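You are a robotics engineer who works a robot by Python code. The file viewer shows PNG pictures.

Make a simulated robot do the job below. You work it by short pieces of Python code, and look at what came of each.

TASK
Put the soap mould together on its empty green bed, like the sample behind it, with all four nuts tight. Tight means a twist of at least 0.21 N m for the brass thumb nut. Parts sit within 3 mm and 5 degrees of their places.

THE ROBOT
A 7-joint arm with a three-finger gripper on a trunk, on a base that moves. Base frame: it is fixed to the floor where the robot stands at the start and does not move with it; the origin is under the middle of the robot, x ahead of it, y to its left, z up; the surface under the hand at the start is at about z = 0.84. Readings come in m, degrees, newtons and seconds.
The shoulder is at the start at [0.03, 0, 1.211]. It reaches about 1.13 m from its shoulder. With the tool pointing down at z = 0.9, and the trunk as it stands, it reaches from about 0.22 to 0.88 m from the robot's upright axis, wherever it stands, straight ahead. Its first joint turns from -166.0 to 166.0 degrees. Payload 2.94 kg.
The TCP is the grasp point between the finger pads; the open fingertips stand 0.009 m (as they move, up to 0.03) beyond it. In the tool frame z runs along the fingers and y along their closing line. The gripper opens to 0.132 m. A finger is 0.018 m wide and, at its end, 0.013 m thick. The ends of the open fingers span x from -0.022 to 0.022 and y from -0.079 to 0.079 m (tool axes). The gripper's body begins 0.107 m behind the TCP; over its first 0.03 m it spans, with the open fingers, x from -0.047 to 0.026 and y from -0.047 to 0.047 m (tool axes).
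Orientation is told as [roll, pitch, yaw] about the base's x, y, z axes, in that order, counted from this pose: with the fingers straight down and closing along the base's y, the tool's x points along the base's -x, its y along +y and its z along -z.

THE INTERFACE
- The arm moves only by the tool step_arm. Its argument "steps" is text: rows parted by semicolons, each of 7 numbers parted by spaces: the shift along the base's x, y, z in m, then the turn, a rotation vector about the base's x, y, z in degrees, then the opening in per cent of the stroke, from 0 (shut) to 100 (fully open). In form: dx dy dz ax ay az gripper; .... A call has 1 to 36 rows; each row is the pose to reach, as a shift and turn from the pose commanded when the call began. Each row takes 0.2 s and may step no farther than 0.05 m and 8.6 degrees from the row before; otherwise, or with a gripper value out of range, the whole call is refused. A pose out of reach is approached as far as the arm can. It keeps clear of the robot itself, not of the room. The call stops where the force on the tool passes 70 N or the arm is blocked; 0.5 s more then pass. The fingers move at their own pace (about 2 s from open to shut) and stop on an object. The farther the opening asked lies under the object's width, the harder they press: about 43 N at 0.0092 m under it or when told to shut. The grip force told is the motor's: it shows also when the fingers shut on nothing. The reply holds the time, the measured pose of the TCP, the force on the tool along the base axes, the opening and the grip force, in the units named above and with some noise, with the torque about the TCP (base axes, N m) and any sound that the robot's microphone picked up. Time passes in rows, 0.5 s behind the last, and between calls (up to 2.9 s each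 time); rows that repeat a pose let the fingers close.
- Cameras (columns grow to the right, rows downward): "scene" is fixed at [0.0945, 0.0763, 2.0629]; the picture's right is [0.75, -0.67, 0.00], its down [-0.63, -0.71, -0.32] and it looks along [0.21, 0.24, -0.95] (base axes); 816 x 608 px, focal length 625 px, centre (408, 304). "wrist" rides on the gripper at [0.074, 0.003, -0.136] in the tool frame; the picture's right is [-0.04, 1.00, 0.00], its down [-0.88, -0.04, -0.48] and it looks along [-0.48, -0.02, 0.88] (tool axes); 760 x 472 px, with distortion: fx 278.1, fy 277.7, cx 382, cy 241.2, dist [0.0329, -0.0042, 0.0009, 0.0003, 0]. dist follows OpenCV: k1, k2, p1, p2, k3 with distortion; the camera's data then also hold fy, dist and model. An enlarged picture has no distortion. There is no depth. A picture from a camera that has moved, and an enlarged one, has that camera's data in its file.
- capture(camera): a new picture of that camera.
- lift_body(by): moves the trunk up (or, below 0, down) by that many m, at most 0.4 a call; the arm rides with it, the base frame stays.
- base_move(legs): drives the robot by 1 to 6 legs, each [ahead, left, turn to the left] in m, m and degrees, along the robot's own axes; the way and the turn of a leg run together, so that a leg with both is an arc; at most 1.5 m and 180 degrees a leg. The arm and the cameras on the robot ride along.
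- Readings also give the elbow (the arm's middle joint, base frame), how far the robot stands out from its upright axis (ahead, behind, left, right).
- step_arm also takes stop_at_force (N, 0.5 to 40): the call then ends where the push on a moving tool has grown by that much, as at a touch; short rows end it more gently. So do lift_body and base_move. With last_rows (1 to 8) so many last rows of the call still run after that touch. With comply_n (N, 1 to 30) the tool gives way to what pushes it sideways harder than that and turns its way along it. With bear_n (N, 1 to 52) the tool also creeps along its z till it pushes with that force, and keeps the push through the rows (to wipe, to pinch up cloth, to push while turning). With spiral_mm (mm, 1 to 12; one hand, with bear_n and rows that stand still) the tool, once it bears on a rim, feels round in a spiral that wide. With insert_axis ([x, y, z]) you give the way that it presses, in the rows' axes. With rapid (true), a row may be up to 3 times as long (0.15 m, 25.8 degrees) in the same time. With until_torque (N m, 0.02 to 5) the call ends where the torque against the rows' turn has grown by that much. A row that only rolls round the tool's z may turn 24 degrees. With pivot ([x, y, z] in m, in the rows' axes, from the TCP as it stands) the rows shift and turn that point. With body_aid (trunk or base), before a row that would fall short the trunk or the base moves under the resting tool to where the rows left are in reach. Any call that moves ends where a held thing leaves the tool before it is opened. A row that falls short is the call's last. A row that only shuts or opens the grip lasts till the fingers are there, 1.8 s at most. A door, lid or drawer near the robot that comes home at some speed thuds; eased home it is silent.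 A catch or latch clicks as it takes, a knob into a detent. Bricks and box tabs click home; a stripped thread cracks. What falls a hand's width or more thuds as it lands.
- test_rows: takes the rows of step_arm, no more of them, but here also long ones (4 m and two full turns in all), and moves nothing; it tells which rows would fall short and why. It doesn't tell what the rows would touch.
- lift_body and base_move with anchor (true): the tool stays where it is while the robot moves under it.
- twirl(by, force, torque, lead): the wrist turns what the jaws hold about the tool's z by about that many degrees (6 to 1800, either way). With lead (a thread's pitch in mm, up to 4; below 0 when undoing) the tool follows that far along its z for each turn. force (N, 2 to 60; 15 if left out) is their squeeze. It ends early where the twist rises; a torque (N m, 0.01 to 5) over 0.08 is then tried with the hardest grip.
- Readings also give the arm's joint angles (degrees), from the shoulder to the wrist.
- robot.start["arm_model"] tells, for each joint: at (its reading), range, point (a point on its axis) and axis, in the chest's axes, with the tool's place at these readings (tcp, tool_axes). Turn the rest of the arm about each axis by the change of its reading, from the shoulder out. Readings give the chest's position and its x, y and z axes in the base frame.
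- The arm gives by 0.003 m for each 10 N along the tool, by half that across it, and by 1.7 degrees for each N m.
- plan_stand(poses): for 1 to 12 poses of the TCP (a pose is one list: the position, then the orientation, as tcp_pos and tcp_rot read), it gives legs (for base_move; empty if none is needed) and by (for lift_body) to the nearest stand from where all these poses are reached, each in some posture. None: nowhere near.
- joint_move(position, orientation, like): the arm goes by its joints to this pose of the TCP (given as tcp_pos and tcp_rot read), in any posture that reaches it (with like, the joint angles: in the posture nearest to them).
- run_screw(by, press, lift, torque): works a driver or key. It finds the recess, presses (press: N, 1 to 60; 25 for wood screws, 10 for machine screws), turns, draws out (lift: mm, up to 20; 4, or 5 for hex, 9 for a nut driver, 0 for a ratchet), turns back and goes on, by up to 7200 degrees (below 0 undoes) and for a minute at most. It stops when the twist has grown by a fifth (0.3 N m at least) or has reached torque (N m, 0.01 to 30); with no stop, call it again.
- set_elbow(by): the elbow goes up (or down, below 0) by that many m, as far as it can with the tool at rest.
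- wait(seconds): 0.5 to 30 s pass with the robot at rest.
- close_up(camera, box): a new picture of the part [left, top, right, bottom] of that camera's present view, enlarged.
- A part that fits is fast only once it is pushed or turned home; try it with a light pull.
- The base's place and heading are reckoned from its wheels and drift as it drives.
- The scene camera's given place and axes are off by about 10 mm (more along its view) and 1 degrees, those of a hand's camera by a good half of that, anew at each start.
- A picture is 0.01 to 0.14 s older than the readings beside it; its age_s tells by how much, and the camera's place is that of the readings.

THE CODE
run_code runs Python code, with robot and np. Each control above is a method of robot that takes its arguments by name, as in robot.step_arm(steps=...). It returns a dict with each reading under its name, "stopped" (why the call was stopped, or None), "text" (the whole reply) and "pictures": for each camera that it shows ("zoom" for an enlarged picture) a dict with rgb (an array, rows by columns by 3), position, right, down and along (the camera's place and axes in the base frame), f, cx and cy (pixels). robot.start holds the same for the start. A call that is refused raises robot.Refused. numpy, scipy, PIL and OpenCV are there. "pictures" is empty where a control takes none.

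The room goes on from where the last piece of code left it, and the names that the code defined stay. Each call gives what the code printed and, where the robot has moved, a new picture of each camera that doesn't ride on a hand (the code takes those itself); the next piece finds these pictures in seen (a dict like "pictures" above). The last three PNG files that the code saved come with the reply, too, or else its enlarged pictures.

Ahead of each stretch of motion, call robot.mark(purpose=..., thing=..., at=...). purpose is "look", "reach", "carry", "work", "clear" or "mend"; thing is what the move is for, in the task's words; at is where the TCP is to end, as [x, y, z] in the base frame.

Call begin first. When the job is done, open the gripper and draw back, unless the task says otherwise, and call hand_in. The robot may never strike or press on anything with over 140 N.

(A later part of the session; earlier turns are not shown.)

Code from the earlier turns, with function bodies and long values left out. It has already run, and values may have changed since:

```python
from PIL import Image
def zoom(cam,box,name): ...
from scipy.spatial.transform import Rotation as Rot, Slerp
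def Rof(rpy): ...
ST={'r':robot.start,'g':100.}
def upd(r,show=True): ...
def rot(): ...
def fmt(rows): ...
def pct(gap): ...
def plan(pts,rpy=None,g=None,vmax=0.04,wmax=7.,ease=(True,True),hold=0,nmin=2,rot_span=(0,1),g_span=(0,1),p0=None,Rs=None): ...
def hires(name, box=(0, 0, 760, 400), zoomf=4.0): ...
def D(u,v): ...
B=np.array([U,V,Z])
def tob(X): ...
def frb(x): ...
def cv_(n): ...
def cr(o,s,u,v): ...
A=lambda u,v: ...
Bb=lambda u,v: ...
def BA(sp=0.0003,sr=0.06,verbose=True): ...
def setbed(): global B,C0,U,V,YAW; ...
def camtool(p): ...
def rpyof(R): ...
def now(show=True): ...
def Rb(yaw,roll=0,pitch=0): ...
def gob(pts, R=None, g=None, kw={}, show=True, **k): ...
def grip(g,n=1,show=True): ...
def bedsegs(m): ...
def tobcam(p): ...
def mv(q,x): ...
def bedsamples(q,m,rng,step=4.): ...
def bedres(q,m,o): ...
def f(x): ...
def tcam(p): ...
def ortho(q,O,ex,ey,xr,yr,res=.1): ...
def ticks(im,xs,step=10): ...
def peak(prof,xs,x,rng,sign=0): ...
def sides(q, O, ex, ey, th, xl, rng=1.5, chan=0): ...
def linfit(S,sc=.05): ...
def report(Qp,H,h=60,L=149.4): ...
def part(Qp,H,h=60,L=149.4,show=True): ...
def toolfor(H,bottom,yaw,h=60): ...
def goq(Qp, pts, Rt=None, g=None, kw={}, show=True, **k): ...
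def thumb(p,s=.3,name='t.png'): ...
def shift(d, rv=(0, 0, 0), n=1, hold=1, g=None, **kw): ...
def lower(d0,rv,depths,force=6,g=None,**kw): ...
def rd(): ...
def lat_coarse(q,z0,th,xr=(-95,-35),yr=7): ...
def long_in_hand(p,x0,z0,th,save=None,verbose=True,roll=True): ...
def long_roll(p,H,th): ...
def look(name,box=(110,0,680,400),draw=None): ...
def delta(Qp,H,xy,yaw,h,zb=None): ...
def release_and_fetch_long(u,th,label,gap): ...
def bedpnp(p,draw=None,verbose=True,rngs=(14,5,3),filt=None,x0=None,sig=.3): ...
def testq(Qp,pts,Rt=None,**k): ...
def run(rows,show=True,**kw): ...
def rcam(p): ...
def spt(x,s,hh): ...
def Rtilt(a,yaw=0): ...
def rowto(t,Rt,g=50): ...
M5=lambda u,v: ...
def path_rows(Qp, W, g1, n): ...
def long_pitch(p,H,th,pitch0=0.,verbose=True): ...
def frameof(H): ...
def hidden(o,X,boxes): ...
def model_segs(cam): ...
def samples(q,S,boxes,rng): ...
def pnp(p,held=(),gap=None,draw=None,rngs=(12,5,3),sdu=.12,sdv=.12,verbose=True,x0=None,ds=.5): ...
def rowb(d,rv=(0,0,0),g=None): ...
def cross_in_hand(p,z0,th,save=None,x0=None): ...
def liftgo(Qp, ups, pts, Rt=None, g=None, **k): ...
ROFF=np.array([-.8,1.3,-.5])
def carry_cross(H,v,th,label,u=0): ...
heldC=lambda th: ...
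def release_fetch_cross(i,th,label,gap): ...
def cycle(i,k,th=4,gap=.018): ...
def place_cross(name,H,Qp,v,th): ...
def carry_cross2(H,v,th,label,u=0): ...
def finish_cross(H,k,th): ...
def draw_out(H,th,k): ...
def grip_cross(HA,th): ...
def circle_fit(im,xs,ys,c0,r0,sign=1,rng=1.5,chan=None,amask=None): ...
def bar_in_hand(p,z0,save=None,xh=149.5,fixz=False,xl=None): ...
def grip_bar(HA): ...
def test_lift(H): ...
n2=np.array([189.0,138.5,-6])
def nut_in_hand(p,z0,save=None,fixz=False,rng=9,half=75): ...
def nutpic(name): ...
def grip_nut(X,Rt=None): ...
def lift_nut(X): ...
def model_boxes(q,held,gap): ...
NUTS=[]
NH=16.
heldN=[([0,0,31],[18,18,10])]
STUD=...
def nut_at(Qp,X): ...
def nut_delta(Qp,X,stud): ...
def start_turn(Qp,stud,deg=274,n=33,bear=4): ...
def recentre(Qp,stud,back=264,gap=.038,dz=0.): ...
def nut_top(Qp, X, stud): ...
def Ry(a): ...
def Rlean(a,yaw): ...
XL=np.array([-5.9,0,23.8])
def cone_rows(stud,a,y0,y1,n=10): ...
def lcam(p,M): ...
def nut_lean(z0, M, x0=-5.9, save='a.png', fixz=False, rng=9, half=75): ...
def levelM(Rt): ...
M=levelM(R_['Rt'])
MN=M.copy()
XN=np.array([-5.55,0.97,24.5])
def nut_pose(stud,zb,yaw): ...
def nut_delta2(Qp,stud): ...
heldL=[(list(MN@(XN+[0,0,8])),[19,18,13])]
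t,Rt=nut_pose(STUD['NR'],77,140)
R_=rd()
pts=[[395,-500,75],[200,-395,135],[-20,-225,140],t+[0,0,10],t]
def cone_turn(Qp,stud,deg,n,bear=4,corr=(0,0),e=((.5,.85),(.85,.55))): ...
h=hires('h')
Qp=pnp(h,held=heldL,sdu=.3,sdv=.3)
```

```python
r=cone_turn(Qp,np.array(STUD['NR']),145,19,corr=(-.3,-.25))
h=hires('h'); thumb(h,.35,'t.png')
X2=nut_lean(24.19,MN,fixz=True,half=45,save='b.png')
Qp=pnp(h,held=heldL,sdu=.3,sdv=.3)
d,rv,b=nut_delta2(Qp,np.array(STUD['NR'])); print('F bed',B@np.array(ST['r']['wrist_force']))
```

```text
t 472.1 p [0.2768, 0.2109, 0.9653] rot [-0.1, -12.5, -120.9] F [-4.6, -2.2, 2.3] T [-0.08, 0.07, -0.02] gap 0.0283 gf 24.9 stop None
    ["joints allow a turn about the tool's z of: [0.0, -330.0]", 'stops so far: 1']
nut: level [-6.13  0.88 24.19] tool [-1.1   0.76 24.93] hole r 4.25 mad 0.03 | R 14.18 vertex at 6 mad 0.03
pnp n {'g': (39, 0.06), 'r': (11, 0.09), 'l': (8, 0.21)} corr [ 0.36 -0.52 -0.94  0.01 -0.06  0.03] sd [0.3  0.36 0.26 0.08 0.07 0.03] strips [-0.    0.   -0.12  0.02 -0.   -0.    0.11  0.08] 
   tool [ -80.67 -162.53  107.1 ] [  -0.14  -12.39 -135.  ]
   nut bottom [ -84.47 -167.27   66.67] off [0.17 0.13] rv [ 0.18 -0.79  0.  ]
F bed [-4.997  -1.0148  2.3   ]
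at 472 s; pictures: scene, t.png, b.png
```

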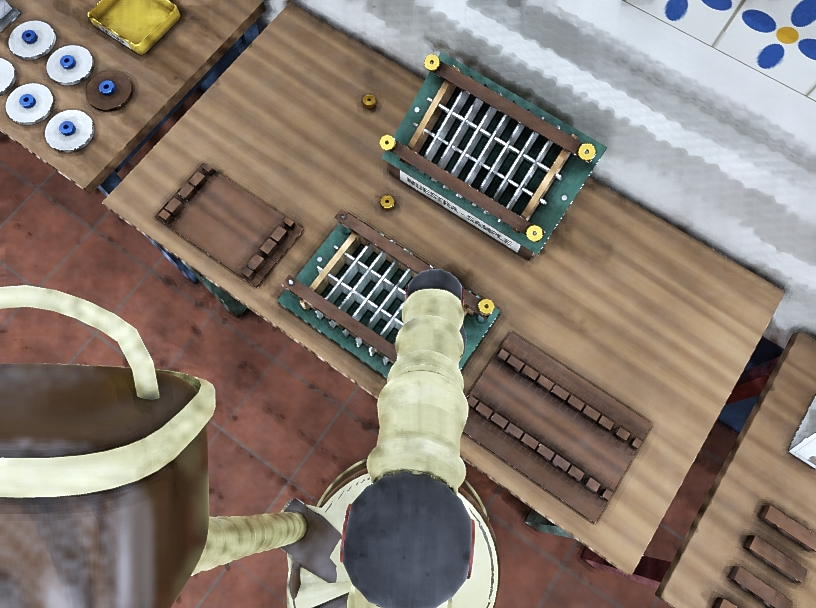

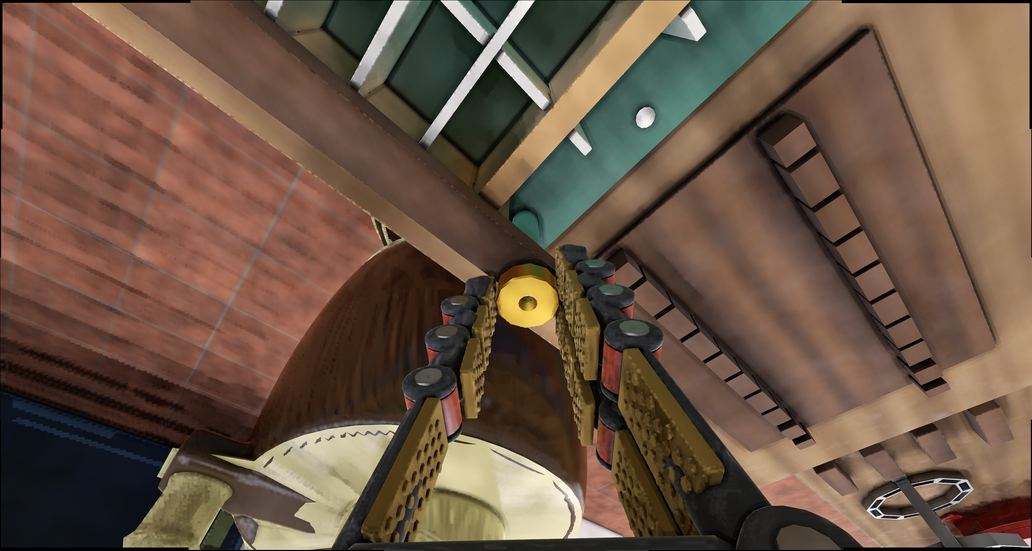

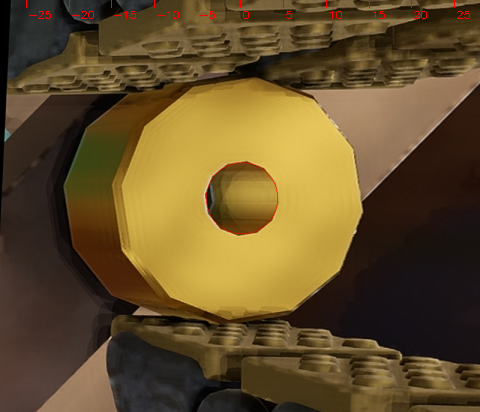

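```python
def upright(Qp,stud,ztop,back=270,gap=.039):
    F=B@np.array(ST['r']['wrist_force']); free=Qp['t']-F*[.15,.15,.3]
    y=Qp['Rt'][:,1]; yaw=np.degrees(np.arctan2(-y[0],y[1]))
    d=np.r_[stud,ztop+22.8]-free; rv=Rot.from_matrix(Rof([0,0,yaw])@Qp['Rt'].T).as_rotvec(degrees=True); print('shift',np.round(d,2),'rv',np.round(rv,2))
    g=pct(gap); rows=[rowb([0,0,0],g=g)]; a0=0
    for s,a0 in((.25,0),(.65,3),(1,10)):
        rows.append(rowb(d*s,(Rot.from_rotvec([0,0,a0],degrees=True)*Rot.from_rotvec(rv*s,degrees=True)).as_rotvec(degrees=True),g=g))
    ss=np.cumsum(np.r_[.7,np.ones(10),.8,.4]); ss/=ss[-1]
    rows+=[rowb(d,(Rot.from_rotvec([0,0,a0+(back-a0)*s],degrees=True)*Rot.from_rotvec(rv,degrees=True)).as_rotvec(degrees=True),g=g) for s in ss]
    return rows
rows=upright(Qp,STUD['NR'],82.7,back=272)
print(robot.test_rows(steps=fmt(rows))['text'])
r=run(rows)
h=hires('h'); thumb(h,.35,'t.png')
X=nut_in_hand(nutpic('n'),23.2,'a.png',half=75)
Qp=pnp(h,held=heldN,sdu=.3,sdv=.3)
nut_top(Qp,X,STUD['NR'])
```

```text
shift [-4.72 -5.02 -0.91] rv [ 8.66 -8.86 -0.01]
would fall short: row 13, 14, 15, 16, 17 (row 13: joint 7 at its end (1 is at the shoulder); short by 0.001 m and 149.0 degrees; another posture of the arm reaches the last pose; with body_aid the robot looks for a place from which the rows are in reach)
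t 477.1 p [0.2758, 0.2039, 0.963] rot [0.3, 0.4, 151.2] F [-0.1, 0.0, 0.1] T [-0.06, 0.04, 0.01] gap 0.0382 gf 0.1 stop None
    ["joints allow a turn about the tool's z of: [280.0, -60.0]", 'stops so far: 1']
nut: in tool [-1.48 -0.56 25.41] hole r 4.33 mad 0.05 | R 14.45 vertex at 8 mad 0.06
pnp n {'g': (41, 0.05), 'r': (72, 0.05), 'l': (78, 0.38)} corr [-1.52  1.34  0.37  0.07  0.02 -0.1 ] sd [0.3  0.08 0.15 0.02 0.06 0.01] strips [ 0.    0.   -0.03 -0.09  0.   -0.    0.09 -0.1 ] 
   tool [ -85.37 -167.37  104.57] [  0.14   0.39 136.99]
   nut top z 83.33 (side miss 0.01), by size 79.15
at 477 s; pictures: scene, t.png, a.png
```

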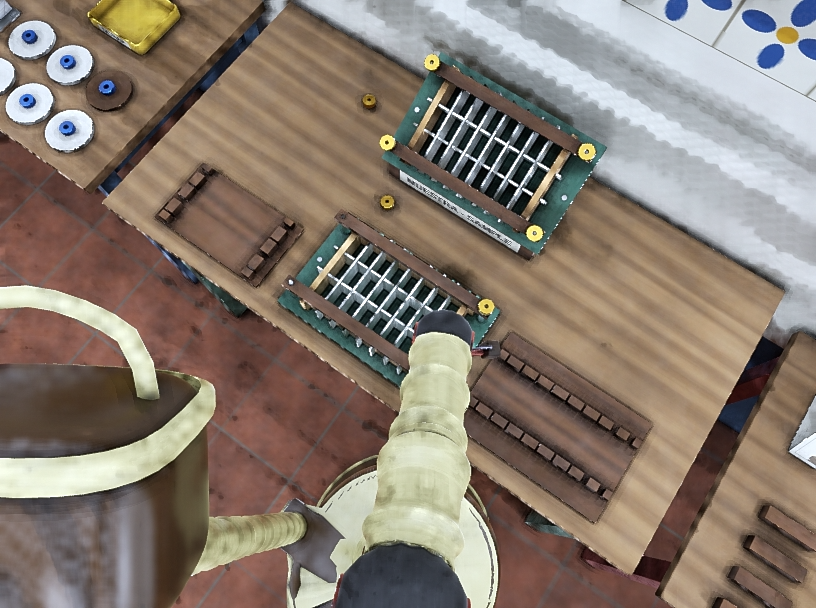

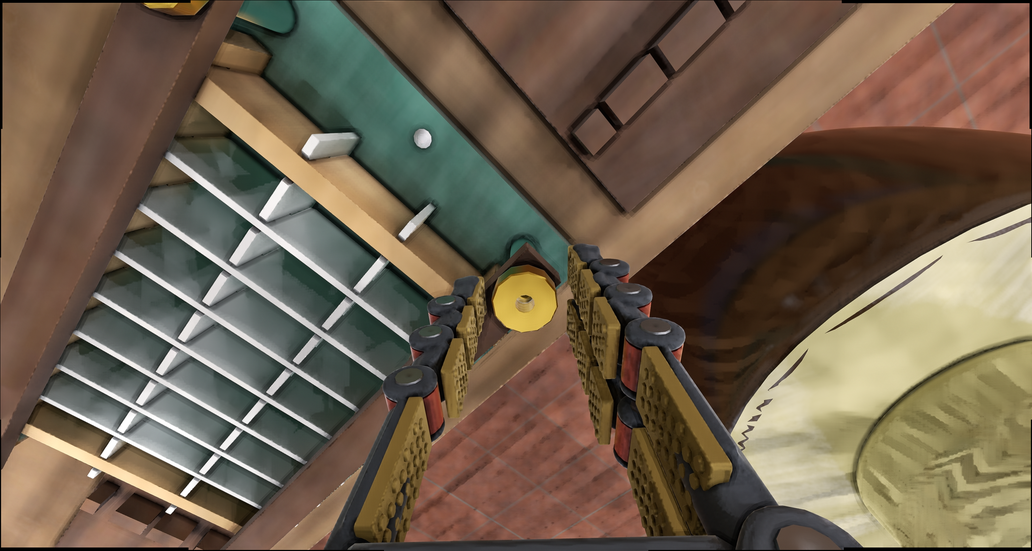

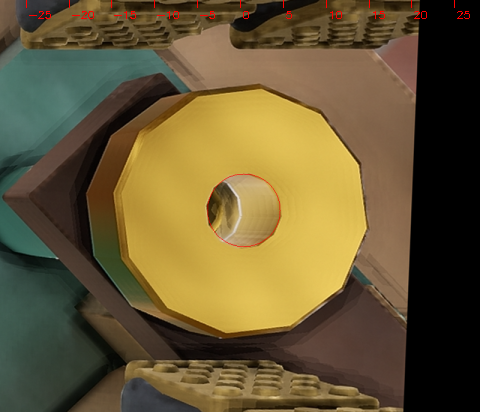

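```python
def tw(stud,by=1800,torque=.32):
    r=robot.twirl(by=by,force=15,torque=torque,lead=1.25); upd(r); ST['g']=pct(r['finger_gap'])
    h=hires('h'); thumb(h,.35,'t.png')
    X=nut_in_hand(nutpic('n'),22.,'a.png',half=75,fixz=True)
    Qp=pnp(h,held=heldN,sdu=.3,sdv=.3)
    nut_top(Qp,X,stud); return r,Qp
r,Qp=tw(STUD['NR'])
```

```text
t 538.4 p [0.2751, 0.2054, 0.9614] rot [-0.7, -0.1, -109.7] F [-0.3, -0.7, 1.2] T [0.0, -0.02, 0.0] gap 0.0418 gf 0.0 stop None
    ['mean force: [0.58, -0.08, -0.62]', 'stops so far: 1', 'fingers rolled: 1160.0', 'strokes: 7']
nut: in tool [ 1.09  1.38 22.  ] hole r 4.24 mad 0.03 | R 14.22 vertex at 7 mad 0.08
pnp n {'g': (34, 0.04), 'r': (12, 0.08), 'l': (14, 0.48)} corr [-1.48 -0.8   0.93  0.01 -0.01 -0.01] sd [0.35 0.37 0.39 0.08 0.08 0.03] strips [ 0.   -0.    0.18  0.09 -0.    0.   -0.12  0.18] 
   tool [ -86.13 -166.87  103.98] [  -0.78   -0.14 -123.79]
   nut top z 80.53 (side miss 0.46), by size 81.96
at 538 s; pictures: scene, t.png, a.png
```

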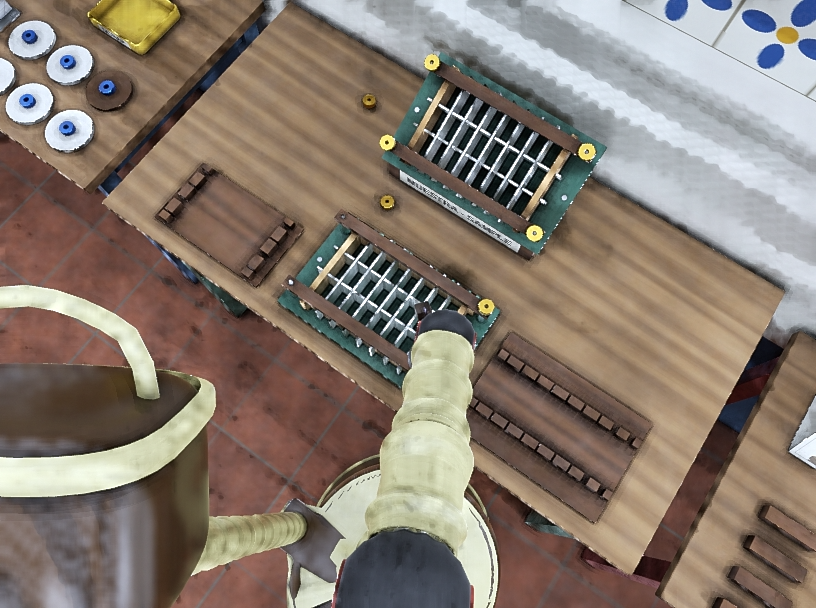

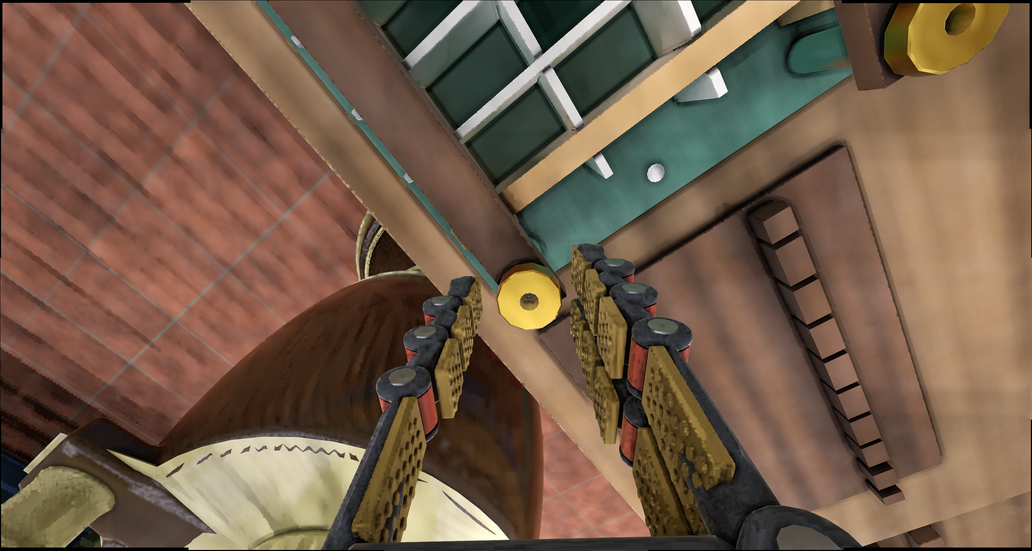

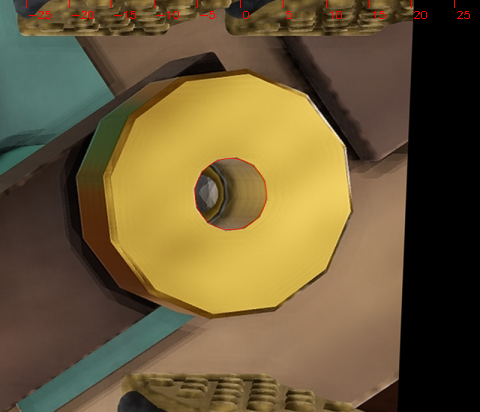

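```python
r,Qp=tw(STUD['NR'],by=900)
```

```text
t 561.1 p [0.2754, 0.2079, 0.96] rot [-0.3, 0.2, 72.2] F [-0.1, -0.3, -0.6] T [-0.01, -0.02, -0.02] gap 0.0426 gf 0.0 stop the twist at the wrist rose to the torque asked for
    ['mean force: [0.64, 0.5, -0.1]', 'stops so far: 1', 'fingers rolled: 51.0', 'strokes: 2', 'stopped: the twist at the wrist rose to the torque asked for']
nut: in tool [-9.76  9.11 22.  ] hole r 4.61 mad 0.08 | R 15.86 vertex at 6 mad 0.48
pnp n {'g': (75, 0.06), 'r': (30, 0.05), 'l': (31, 0.08)} corr [ 0.44  0.53 -0.34  0.01 -0.06  0.01] sd [0.23 0.11 0.23 0.03 0.05 0.01] strips [-0.   -0.   -0.05  0.15 -0.   -0.   -0.07  0.2 ] 
   tool [ -82.4  -163.81  101.88] [-0.38  0.16 58.04]
   nut top z 108.48 (side miss 7.59), by size 79.79
at 561 s; pictures: scene, t.png, a.png
```

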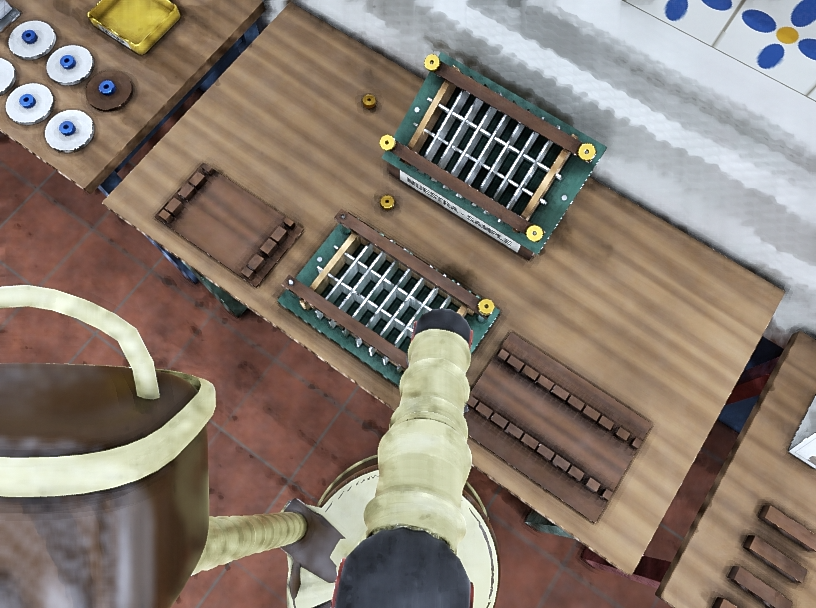

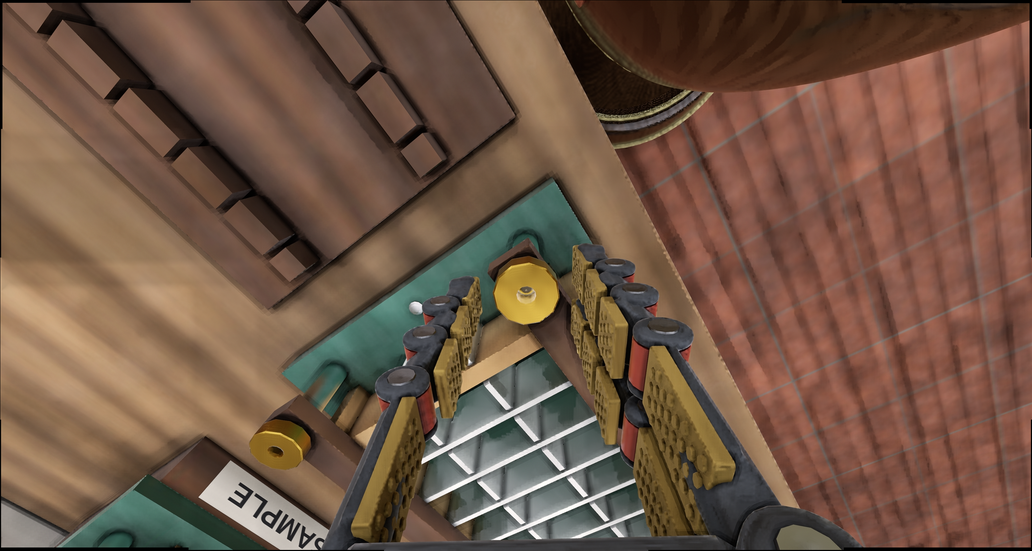

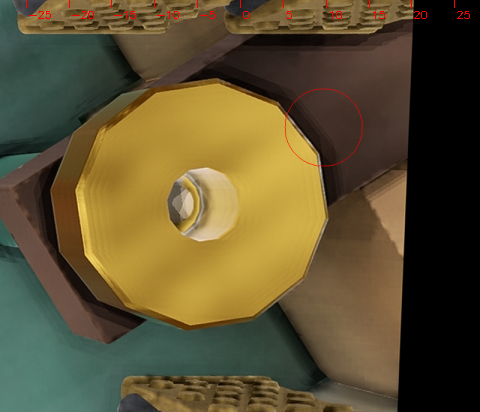

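```python
d=np.r_[(np.array(STUD['NR'])-Qp['t'][:2])*.8,0]
run([rowb(d*.5,g=pct(.039)),rowb(d,g=pct(.036)),rowb(d,g=pct(.036))])
h=hires('h'); thumb(h,.35,'t.png')
Qp=pnp(h,held=heldN,sdu=.3,sdv=.3); print(Qp['Rt'].T@(np.r_[STUD['NR'],75]-Qp['t']))
```

```text
t 561.8 p [0.277, 0.2056, 0.9607] rot [-0.3, 0.3, 72.2] F [-1.0, 0.9, -0.1] T [-0.01, -0.01, -0.01] gap 0.0356 gf 0.2 stop None
    ["joints allow a turn about the tool's z of: [200.0, -140.0]", 'stops so far: 1']
pnp n {'g': (74, 0.06), 'r': (31, 0.04), 'l': (28, 0.05)} corr [ 1.51  2.16 -0.06 -0.   -0.12  0.06] sd [0.22 0.11 0.23 0.03 0.05 0.01] strips [-0.   -0.   -0.06  0.14  0.    0.   -0.1   0.2 ] 
   tool [ -84.   -165.86  101.77] [-0.36  0.23 58.05]
[ 1.5367 -0.0976 26.7795]
at 562 s; pictures: scene, t.png
```

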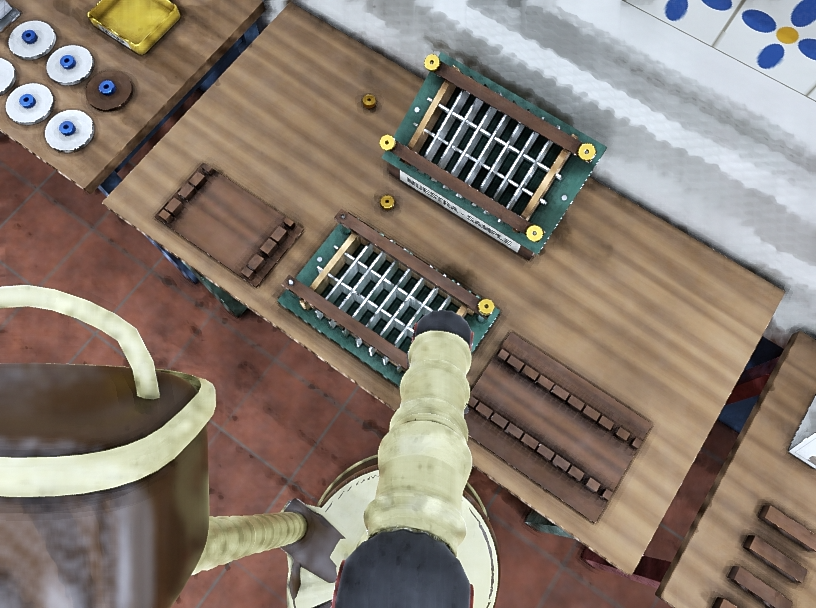

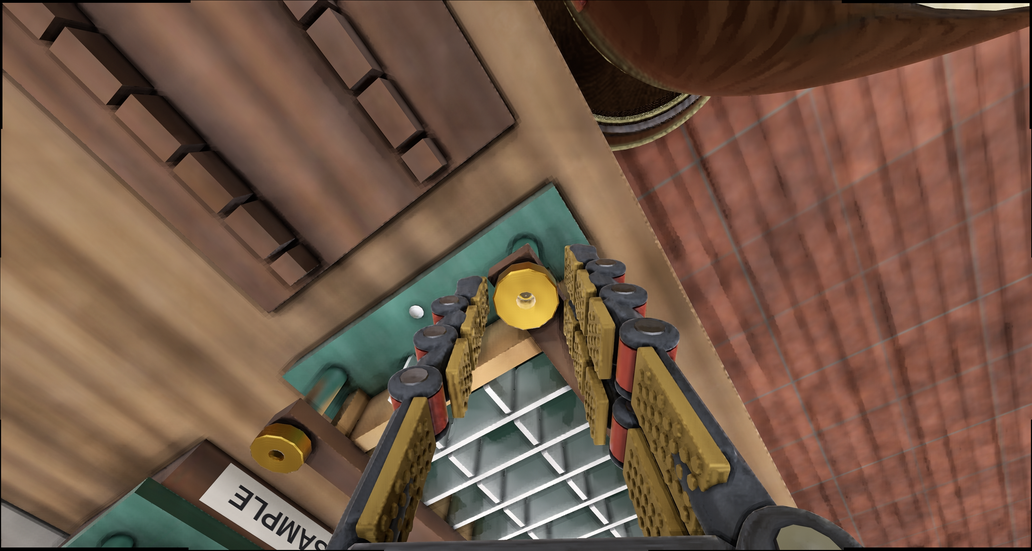

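```python
def twist_now(Qp,stud):
    r=ST['r']; F=np.array(r.get('mean force',r['wrist_force'])); T=np.array(r['ft_torque']); pv=(np.r_[stud,75]-Qp['t'])@B/1e3
    tz=(T-np.cross(pv,F))[2]; print('   twist about the stud %.3f (raw %.2f)'%(tz,T[2])); return tz
def final_twist(Qp,stud,tq=.3,step=1.5,n=24):
    g=pct(.018)
    run([rowb([0,0,0],g=g)]*3); t0=twist_now(Qp,stud)
    pv=(np.r_[stud,75]-Qp['t'])@B/1e3; y0=ST['r']['tcp_rot'][2]
    r=run([rowb([0,0,0],[0,0,-step*(i+1)],g=g) for i in range(n)],pivot=[float(x) for x in pv],until_torque=float(max(.05,tq-t0)))
    print('   turned',y0-ST['r']['tcp_rot'][2]); return twist_now(Qp,stud)
p0=nutpic('n0')
final_twist(Qp,STUD['NR'])
p1=nutpic('n1'); Image.fromarray(np.hstack([p0['rgb'],p1['rgb']])).resize((1140,354)).save('a.png')
```

```text
t 563.4 p [0.277, 0.2051, 0.9608] rot [-0.3, 0.3, 72.2] F [-1.1, -0.3, 0.1] T [-0.06, 0.02, 0.03] gap 0.0274 gf 40.0 stop None
    ['mean force: [-0.47, 0.07, -0.16]', "joints allow a turn about the tool's z of: [200.0, -140.0]", 'stops so far: 1']
   twist about the stud 0.031 (raw 0.03)
t 564.3 p [0.2771, 0.2053, 0.9608] rot [-0.2, 0.5, 71.6] F [0.2, -2.0, 1.3] T [-0.07, 0.04, -0.07] gap 0.0274 gf 40.3 stop stopped in row 3: the torque grew by the amount asked; the commanded pose is now the measured one
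    ["joints allow a turn about the tool's z of: [200.0, -140.0]", 'stops so far: 1', 'stopped in row 3: the torque grew by the amount asked; the commanded pose is now the measured one']
   turned 0.6000000000000085
   twist about the stud -0.071 (raw -0.07)
at 564 s; pictures: scene, a.png
```

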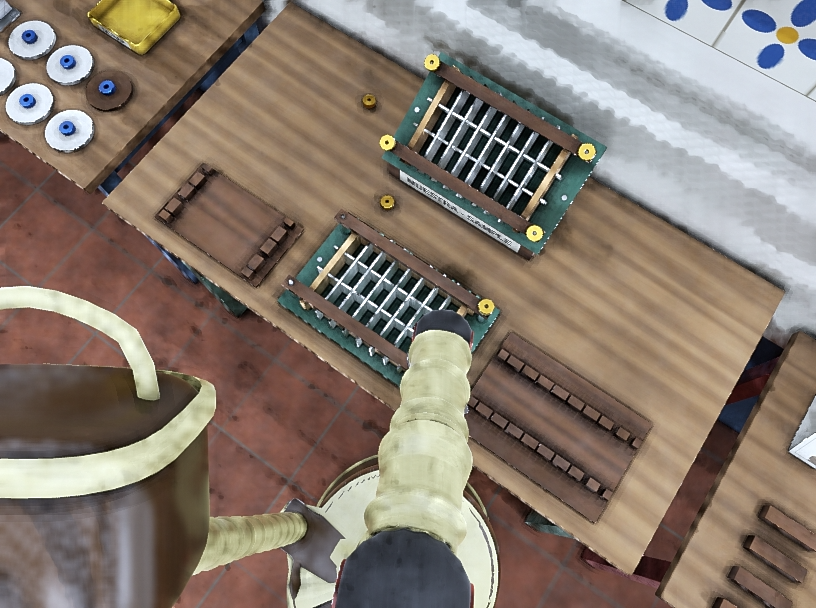

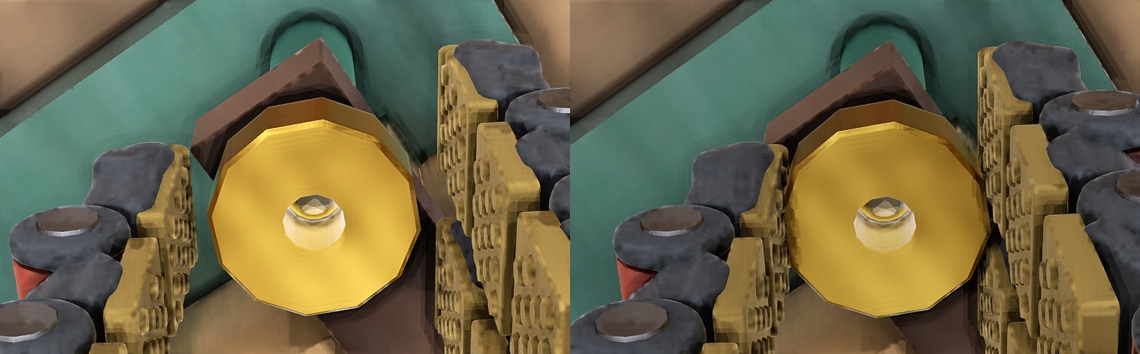

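```python
NUTS.append(tuple(STUD['NR']))
h=hires('h'); Qp=pnp(h,held=heldN,sdu=.3,sdv=.3)
c2=np.array(n2,float); tg=c2-Rof([0,0,0])@XL; hv=tg+[-10,0,37]
def release_go(Qp,pts,Rt,g,ups=(4,14,30),gopen=.040,test=False,**k):
    g0=ST['g']; ST['g']=pct(gopen)
    rows=[[0,0,0,0,0,0,ST['g']]]+[[0,0,z/1e3,0,0,0,ST['g']] for z in ups]; p1=Qp['t']+[0,0,ups[-1]]
    r2=plan([frb(np.array(x)/1e3) for x in pts],rpyof(B.T@Rt),g,p0=frb(p1/1e3),Rs=B.T@Qp['Rt'],**k); ST['g']=g0
    rows+=[[r[0],r[1],r[2]+ups[-1]/1e3]+list(r[3:]) for r in r2]
    assert len(rows)<=36,len(rows)
    return rows
rows=release_go(Qp,[[-20,-90,145],[130,110,132],[166,136,88],hv],Rlean(12,0),pct(.046),vmax=.04,hold=1,rot_span=(0,.65))
tx=robot.test_rows(steps=fmt(rows))['text']; print(tx,len(rows)); assert tx.startswith('every')
robot.mark(purpose='reach',thing='brass thumb nut in front of the sample',at=[float(x) for x in frb(tg/1e3)])
r=run(rows)
print(rd()['t'],rpyof(rd()['Rt']))
h=hires('h'); thumb(h,.35,'t.png')
R_=rd(); M=levelM(R_['Rt']); z0=R_['t'][2]+6.5
X=nut_lean(z0,M,x0=-16,fixz=True); print(R_['t']+R_['Rt']@M@X)
```

```text
pnp n {'g': (74, 0.07), 'r': (26, 0.05), 'l': (28, 0.1)} corr [ 1.01  1.05  0.5   0.08 -0.04 -0.04] sd [0.23 0.12 0.25 0.03 0.05 0.01] strips [-0.    0.   -0.03  0.18 -0.   -0.   -0.07  0.26] 
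   tool [ -84.03 -166.22  102.01] [-0.27  0.48 57.48]
every row is in reach 21
t 569.3 p [0.4515, 0.5649, 0.9141] rot [-0.3, -12.1, 14.4] F [1.1, -0.3, -0.1] T [0.0, -0.01, -0.02] gap 0.0456 gf 0.1 stop None
    ["joints allow a turn about the tool's z of: [120.0, -220.0]", 'stops so far: 1']
[173.1381 139.6107  55.1932] [ -0.3    -12.1      0.3197]
nut: level [-16.24   2.21  61.69] tool [-2.95  2.53 63.72] hole r 4.25 mad 0.04 | R 14.32 vertex at 13 mad 0.03
[189.3697 141.8941  -6.5   ]
at 569 s; pictures: scene, t.png, a.png
```

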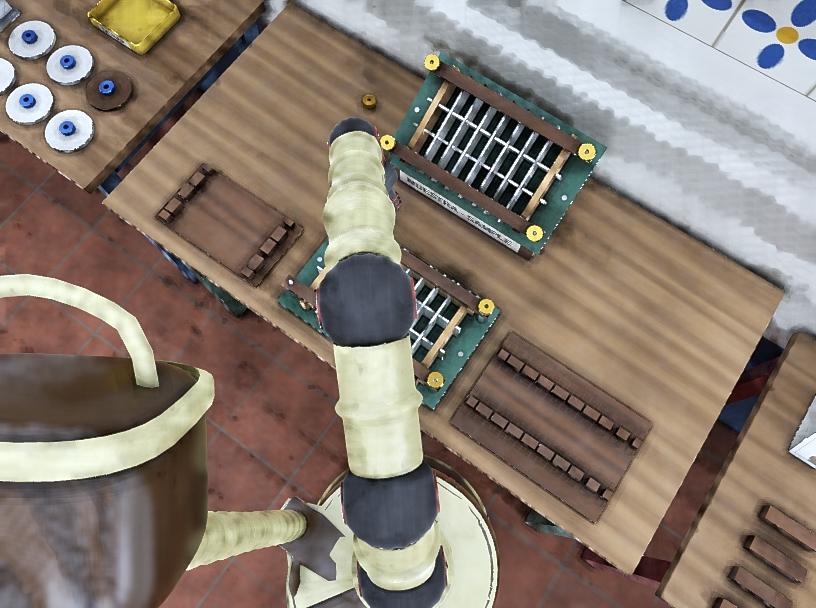

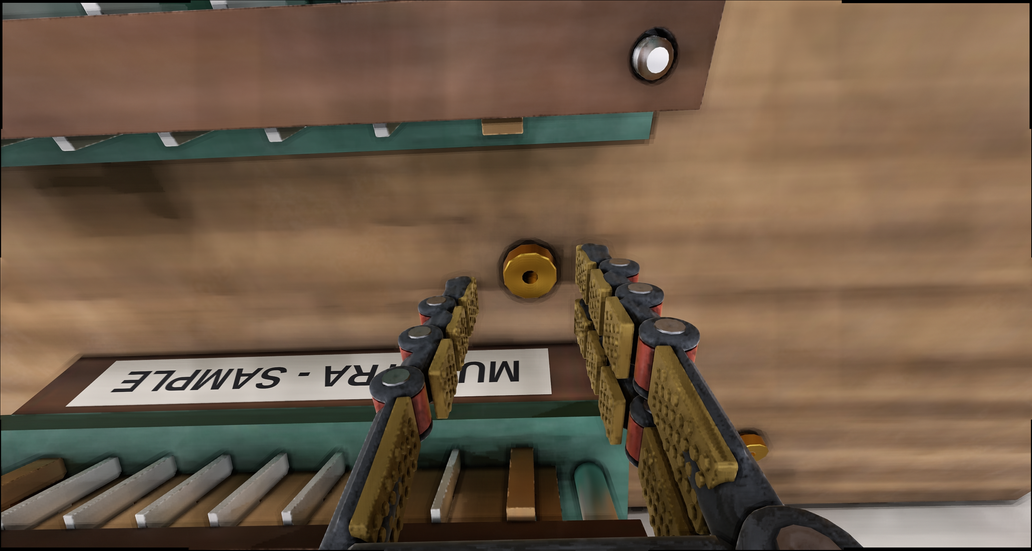

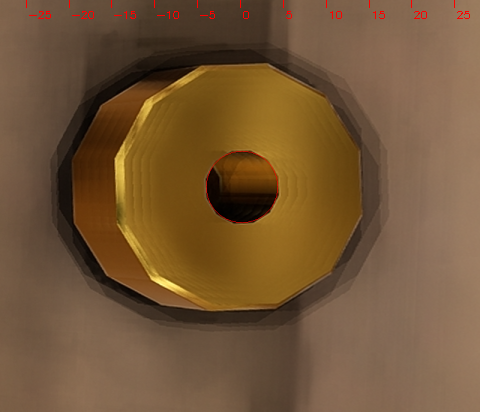

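```python
R_=rd(); c=R_['t']+R_['Rt']@M@X; t=c-Rof([0,0,0])@XL; d=t-R_['t']; print(d)
t[:2]=R_['t'][:2]+d[:2]*[.9,.7]
r=goq(R_,[[t[0]-2,t[1],t[2]+18],t],None,vmax=.009,hold=1,kw=dict(stop_at_force=4))
R_=rd(); M=levelM(R_['Rt']); print(R_['t'],rpyof(R_['Rt']))
X=nut_lean(R_['t'][2]+6.5,M,fixz=True); print(R_['t']+R_['Rt']@M@X)
z=zoom('scene',(330,110,466,212),'s.png')
```

```text
[ 10.3317   2.2835 -37.8932]
t 571.7 p [0.4591, 0.5666, 0.8757] rot [-0.3, -12.1, 14.4] F [0.3, -0.6, 1.0] T [-0.01, -0.01, 0.02] gap 0.0456 gf 0.1 stop None
    ["joints allow a turn about the tool's z of: [120.0, -220.0]", 'stops so far: 1']
[180.9233 139.4106  16.7932] [ -0.3    -12.1      0.3197]
nut: level [-7.77  1.19 23.29] tool [-2.72  1.31 24.4 ] hole r 4.25 mad 0.03 | R 14.28 vertex at 13 mad 0.03
[188.6918 140.6315  -6.5   ]
at 572 s; pictures: scene, a.png, s.png
```

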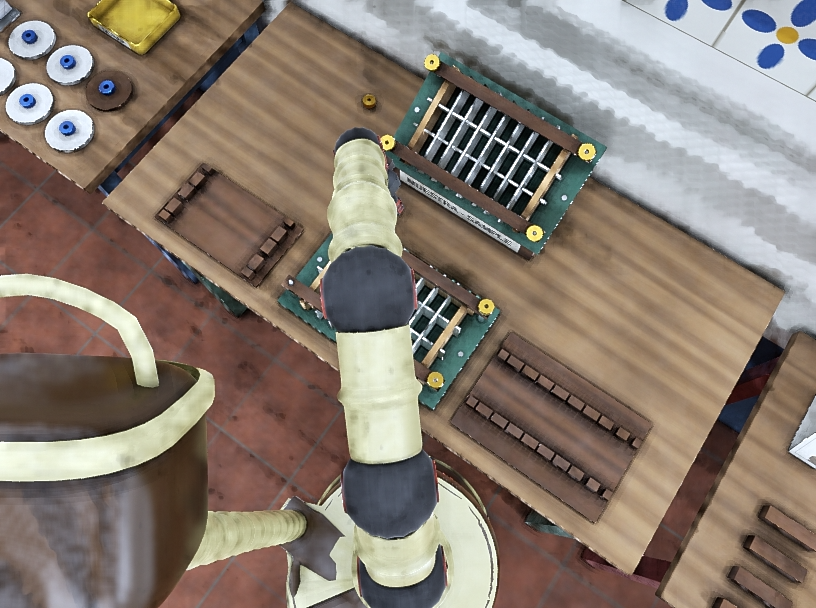

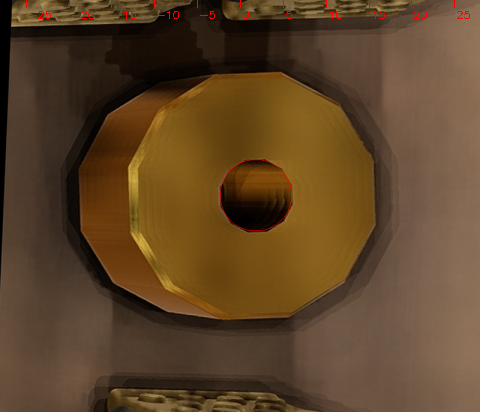

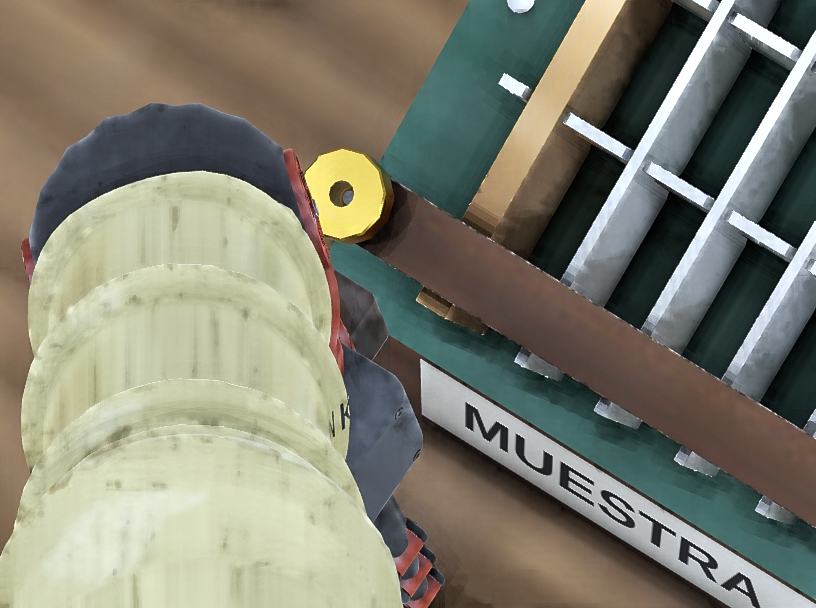

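```python
d=np.array([1.7,0,0])
run([rowb(d,g=pct(.036))]*2+[rowb(d,g=pct(.020))]*4)
R_=rd(); M=levelM(R_['Rt']); print(R_['t'])
X=nut_lean(R_['t'][2]+6.5,M,fixz=True,half=45)
assert 26<ST['r']['finger_gap']*1e3<30 and np.abs(ST['r']['wrist_force']).max()<6
robot.mark(purpose='carry',thing='brass thumb nut to the far left stud',at=[float(x) for x in frb(np.array([84.6,167.4,109])/1e3)])
run([rowb([-z*.25,0,z]) for z in(2,5,9,13,16)],stop_at_force=10)
X2=nut_lean(X[2],M,fixz=True,half=45,save='b.png')
```

```text
t 573.6 p [0.4611, 0.5672, 0.8754] rot [-0.4, -12.1, 14.2] F [1.8, -0.5, -0.1] T [0.01, 0.0, -0.03] gap 0.0275 gf 30.2 stop None
    ['mean force: [0.36, 0.07, -0.06]', "joints allow a turn about the tool's z of: [120.0, -220.0]", 'stops so far: 1']
[183.0092 139.5061  16.4932]
nut: level [-5.65 -0.12 22.99] tool [-0.71  0.03 23.67] hole r 4.25 mad 0.03 | R 14.24 vertex at 6 mad 0.02
t 575.0 p [0.4571, 0.567, 0.8913] rot [-0.4, -12.1, 14.2] F [0.0, -0.3, -1.4] T [-0.04, -0.01, 0.01] gap 0.0275 gf 30.3 stop None
    ["joints allow a turn about the tool's z of: [120.0, -220.0]", 'stops so far: 1']
nut: level [-5.65 -0.13 22.99] tool [-0.71  0.03 23.67] hole r 4.23 mad 0.03 | R 14.20 vertex at 7 mad 0.01
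at 575 s; pictures: scene, a.png, b.png
```

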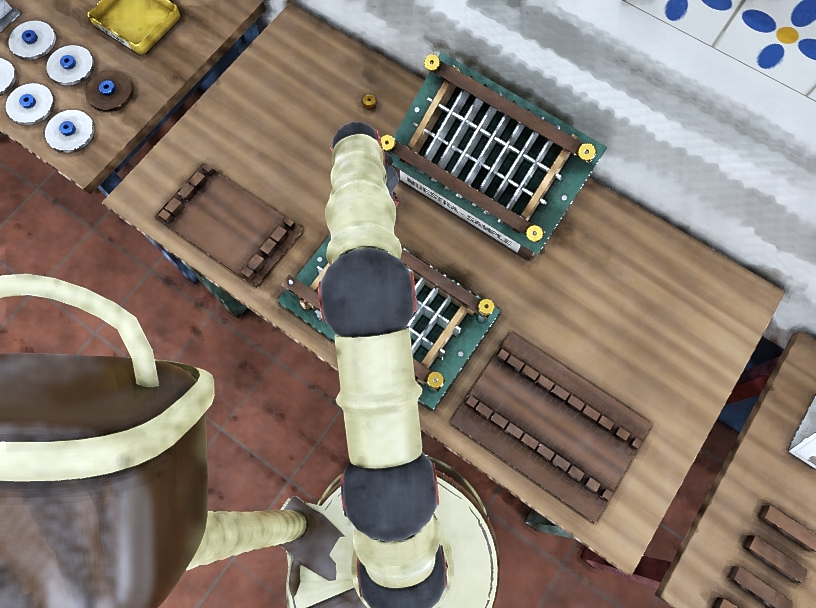

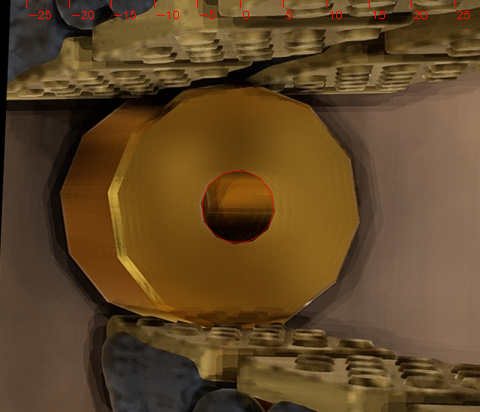

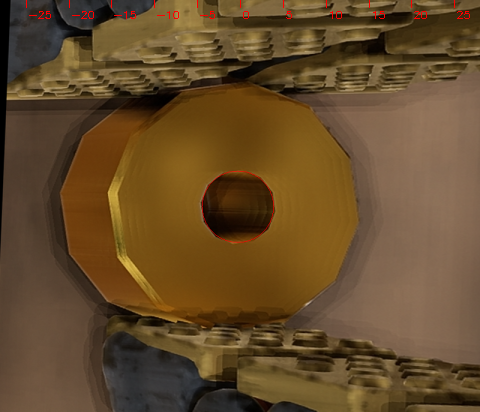

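```python
MN=M.copy(); XN=np.array([-5.9,-0.12,23.35]); heldL=[(list(MN@(XN+[0,0,8])),[19,18,13])]
t,Rt=nut_pose(STUD['FL'],77,170); R_=rd(); R_['t']=R_['t']-ROFF
pts=[[166,142,80],[146,150,118],[108,161,130],t+[3,0,8],t]
tx=testq(R_,pts,Rt,rot_span=(.1,.98),wmax=8); print(tx); assert tx.startswith('every')
r=goq(R_,pts,Rt,vmax=.04,hold=1,rot_span=(.1,.98),wmax=8)
h=hires('h'); thumb(h,.35,'t.png')
X2=nut_lean(22.99,MN,fixz=True,half=45,save='b.png')
Qp=pnp(h,held=heldL,sdu=.3,sdv=.3)
d,rv,b=nut_delta2(Qp,np.array(STUD['FL']))
```

```text
every row is in reach
t 580.7 p [0.3632, 0.5718, 0.9735] rot [0.2, -12.2, -175.5] F [0.4, -0.3, -0.1] T [0.01, -0.03, 0.0] gap 0.0275 gf 30.8 stop None
    ["joints allow a turn about the tool's z of: [300.0, -30.0]", 'stops so far: 1']
nut: level [-5.56 -0.13 22.99] tool [-0.62  0.02 23.65] hole r 4.23 mad 0.03 | R 14.21 vertex at 6 mad 0.02
pnp n {'g': (107, 0.06), 'r': (48, 0.04), 'l': (47, 0.14)} corr [-0.24 -0.58  0.83  0.04  0.03  0.04] sd [0.13 0.11 0.22 0.02 0.04 0.01] strips [ 0.   -0.    0.22  0.09  0.    0.    0.14  0.19] 
   tool [ 89.68 165.16 115.86] [  0.09 -12.28 170.29]
   nut bottom [ 83.71 165.97  76.53] off [-0.84 -1.48] rv [ 0.44 -0.26 -0.  ]
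at 581 s; pictures: scene, t.png, b.png
```

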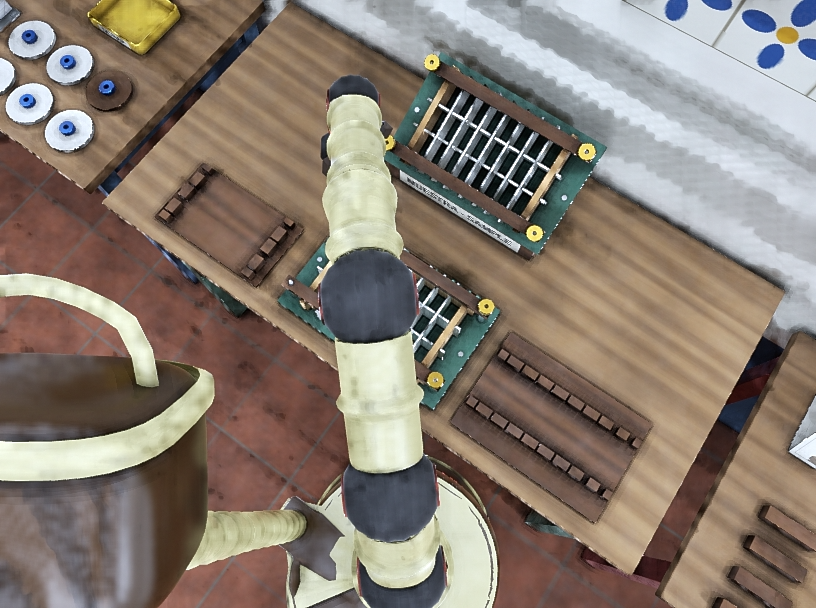

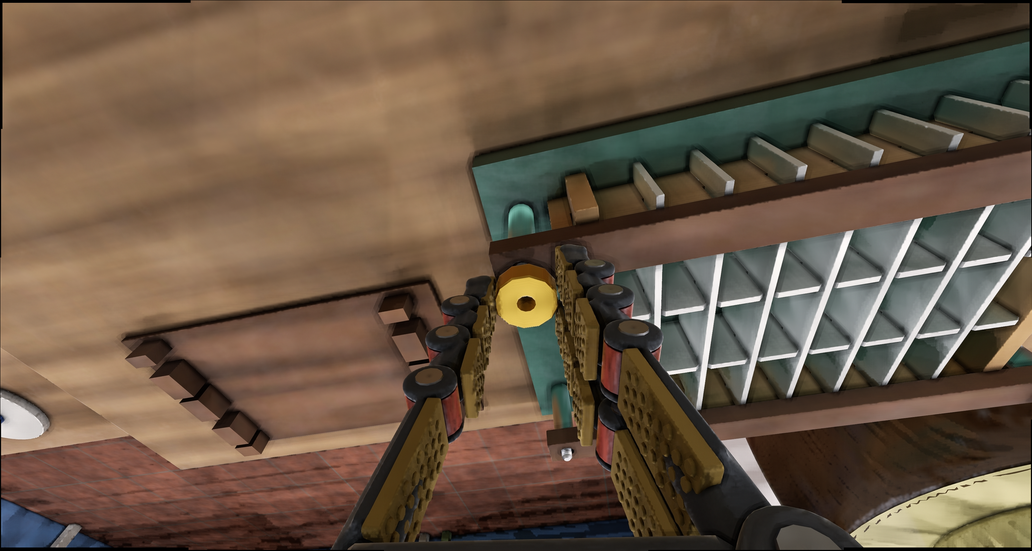

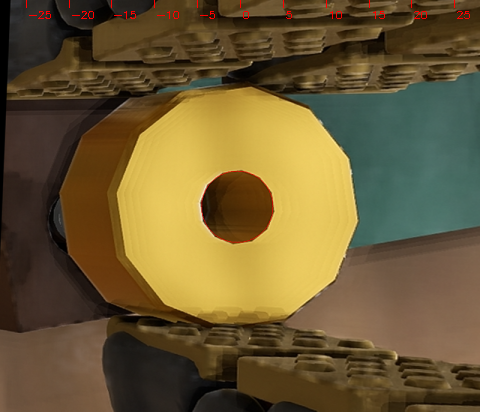

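```python
shift([.65,1.15,-3],n=2,hold=1)
h=hires('h'); thumb(h,.2,'t.png')
Qp=pnp(h,held=heldL,sdu=.3,sdv=.3)
d,rv,b=nut_delta2(Qp,np.array(STUD['FL']))
```

```text
t 581.7 p [0.3638, 0.5712, 0.971] rot [0.2, -12.2, -175.5] F [0.6, -0.3, -0.5] T [0.02, -0.01, 0.01] gap 0.0275 gf 30.4 stop None
    ["joints allow a turn about the tool's z of: [300.0, -30.0]", 'stops so far: 1']
   moved [ 0.44 -0.73 -2.5 ] [0. 0. 0.]
pnp n {'g': (107, 0.07), 'r': (46, 0.04), 'l': (46, 0.15)} corr [-0.48 -0.36 -0.76 -0.04 -0.   -0.  ] sd [0.12 0.12 0.22 0.02 0.04 0.01] strips [-0.    0.    0.21  0.07 -0.    0.    0.12  0.15] 
   tool [ 89.88 165.12 113.19] [  0.09 -12.29 170.21]
   nut bottom [ 83.9  165.93  73.86] off [-0.65 -1.52] rv [ 0.44 -0.27 -0.  ]
at 582 s; pictures: scene, t.png
```

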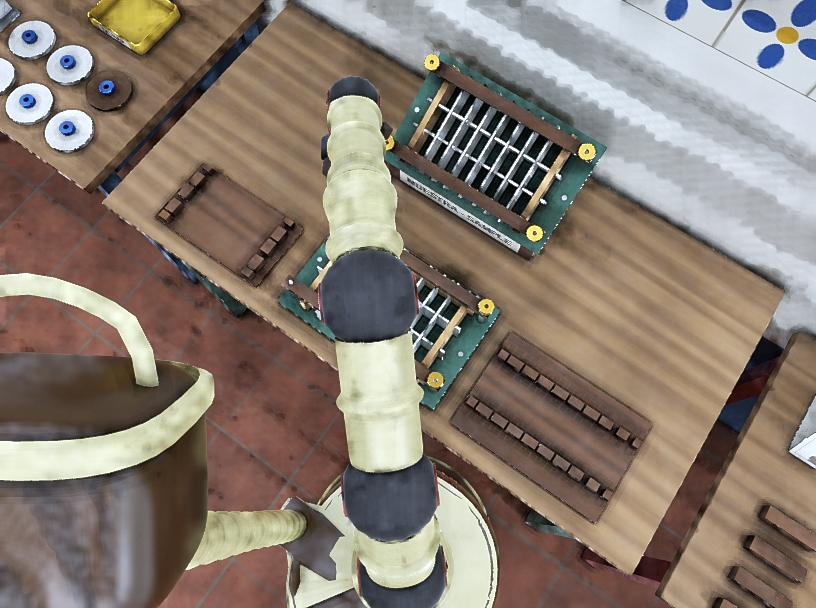

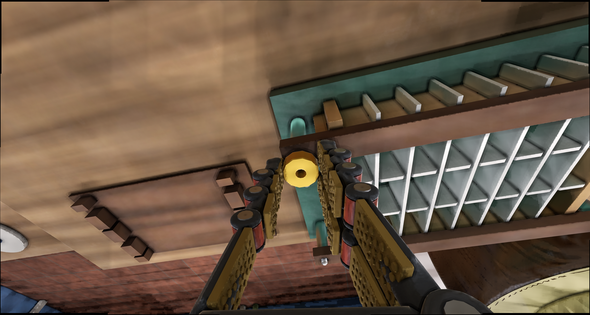

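```python
shift([.55,1.3,-2],n=2,hold=1)
h=hires('h'); thumb(h,.2,'t.png')
Qp=pnp(h,held=heldL,sdu=.3,sdv=.3)
d,rv,b=nut_delta2(Qp,np.array(STUD['FL']))
```

```text
t 582.5 p [0.3651, 0.5735, 0.9714] rot [0.2, -12.2, -175.5] F [0.1, 0.3, 0.7] T [0.02, 0.01, -0.02] gap 0.0275 gf 30.6 stop None
    ["joints allow a turn about the tool's z of: [300.0, -40.0]", 'stops so far: 1']
   moved [1.82 1.91 0.4 ] [0. 0. 0.]
pnp n {'g': (106, 0.07), 'r': (46, 0.05), 'l': (43, 0.13)} corr [ 0.21 -0.4   0.51 -0.06  0.06 -0.01] sd [0.13 0.12 0.23 0.02 0.04 0.01] strips [-0.   -0.    0.22  0.08 -0.   -0.    0.1   0.14] 
   tool [ 91.06 167.92 111.88] [  0.11 -12.29 170.2 ]
   nut bottom [ 85.08 168.73  72.55] off [0.53 1.28] rv [ 0.46 -0.27 -0.  ]
at 583 s; pictures: scene, t.png
```

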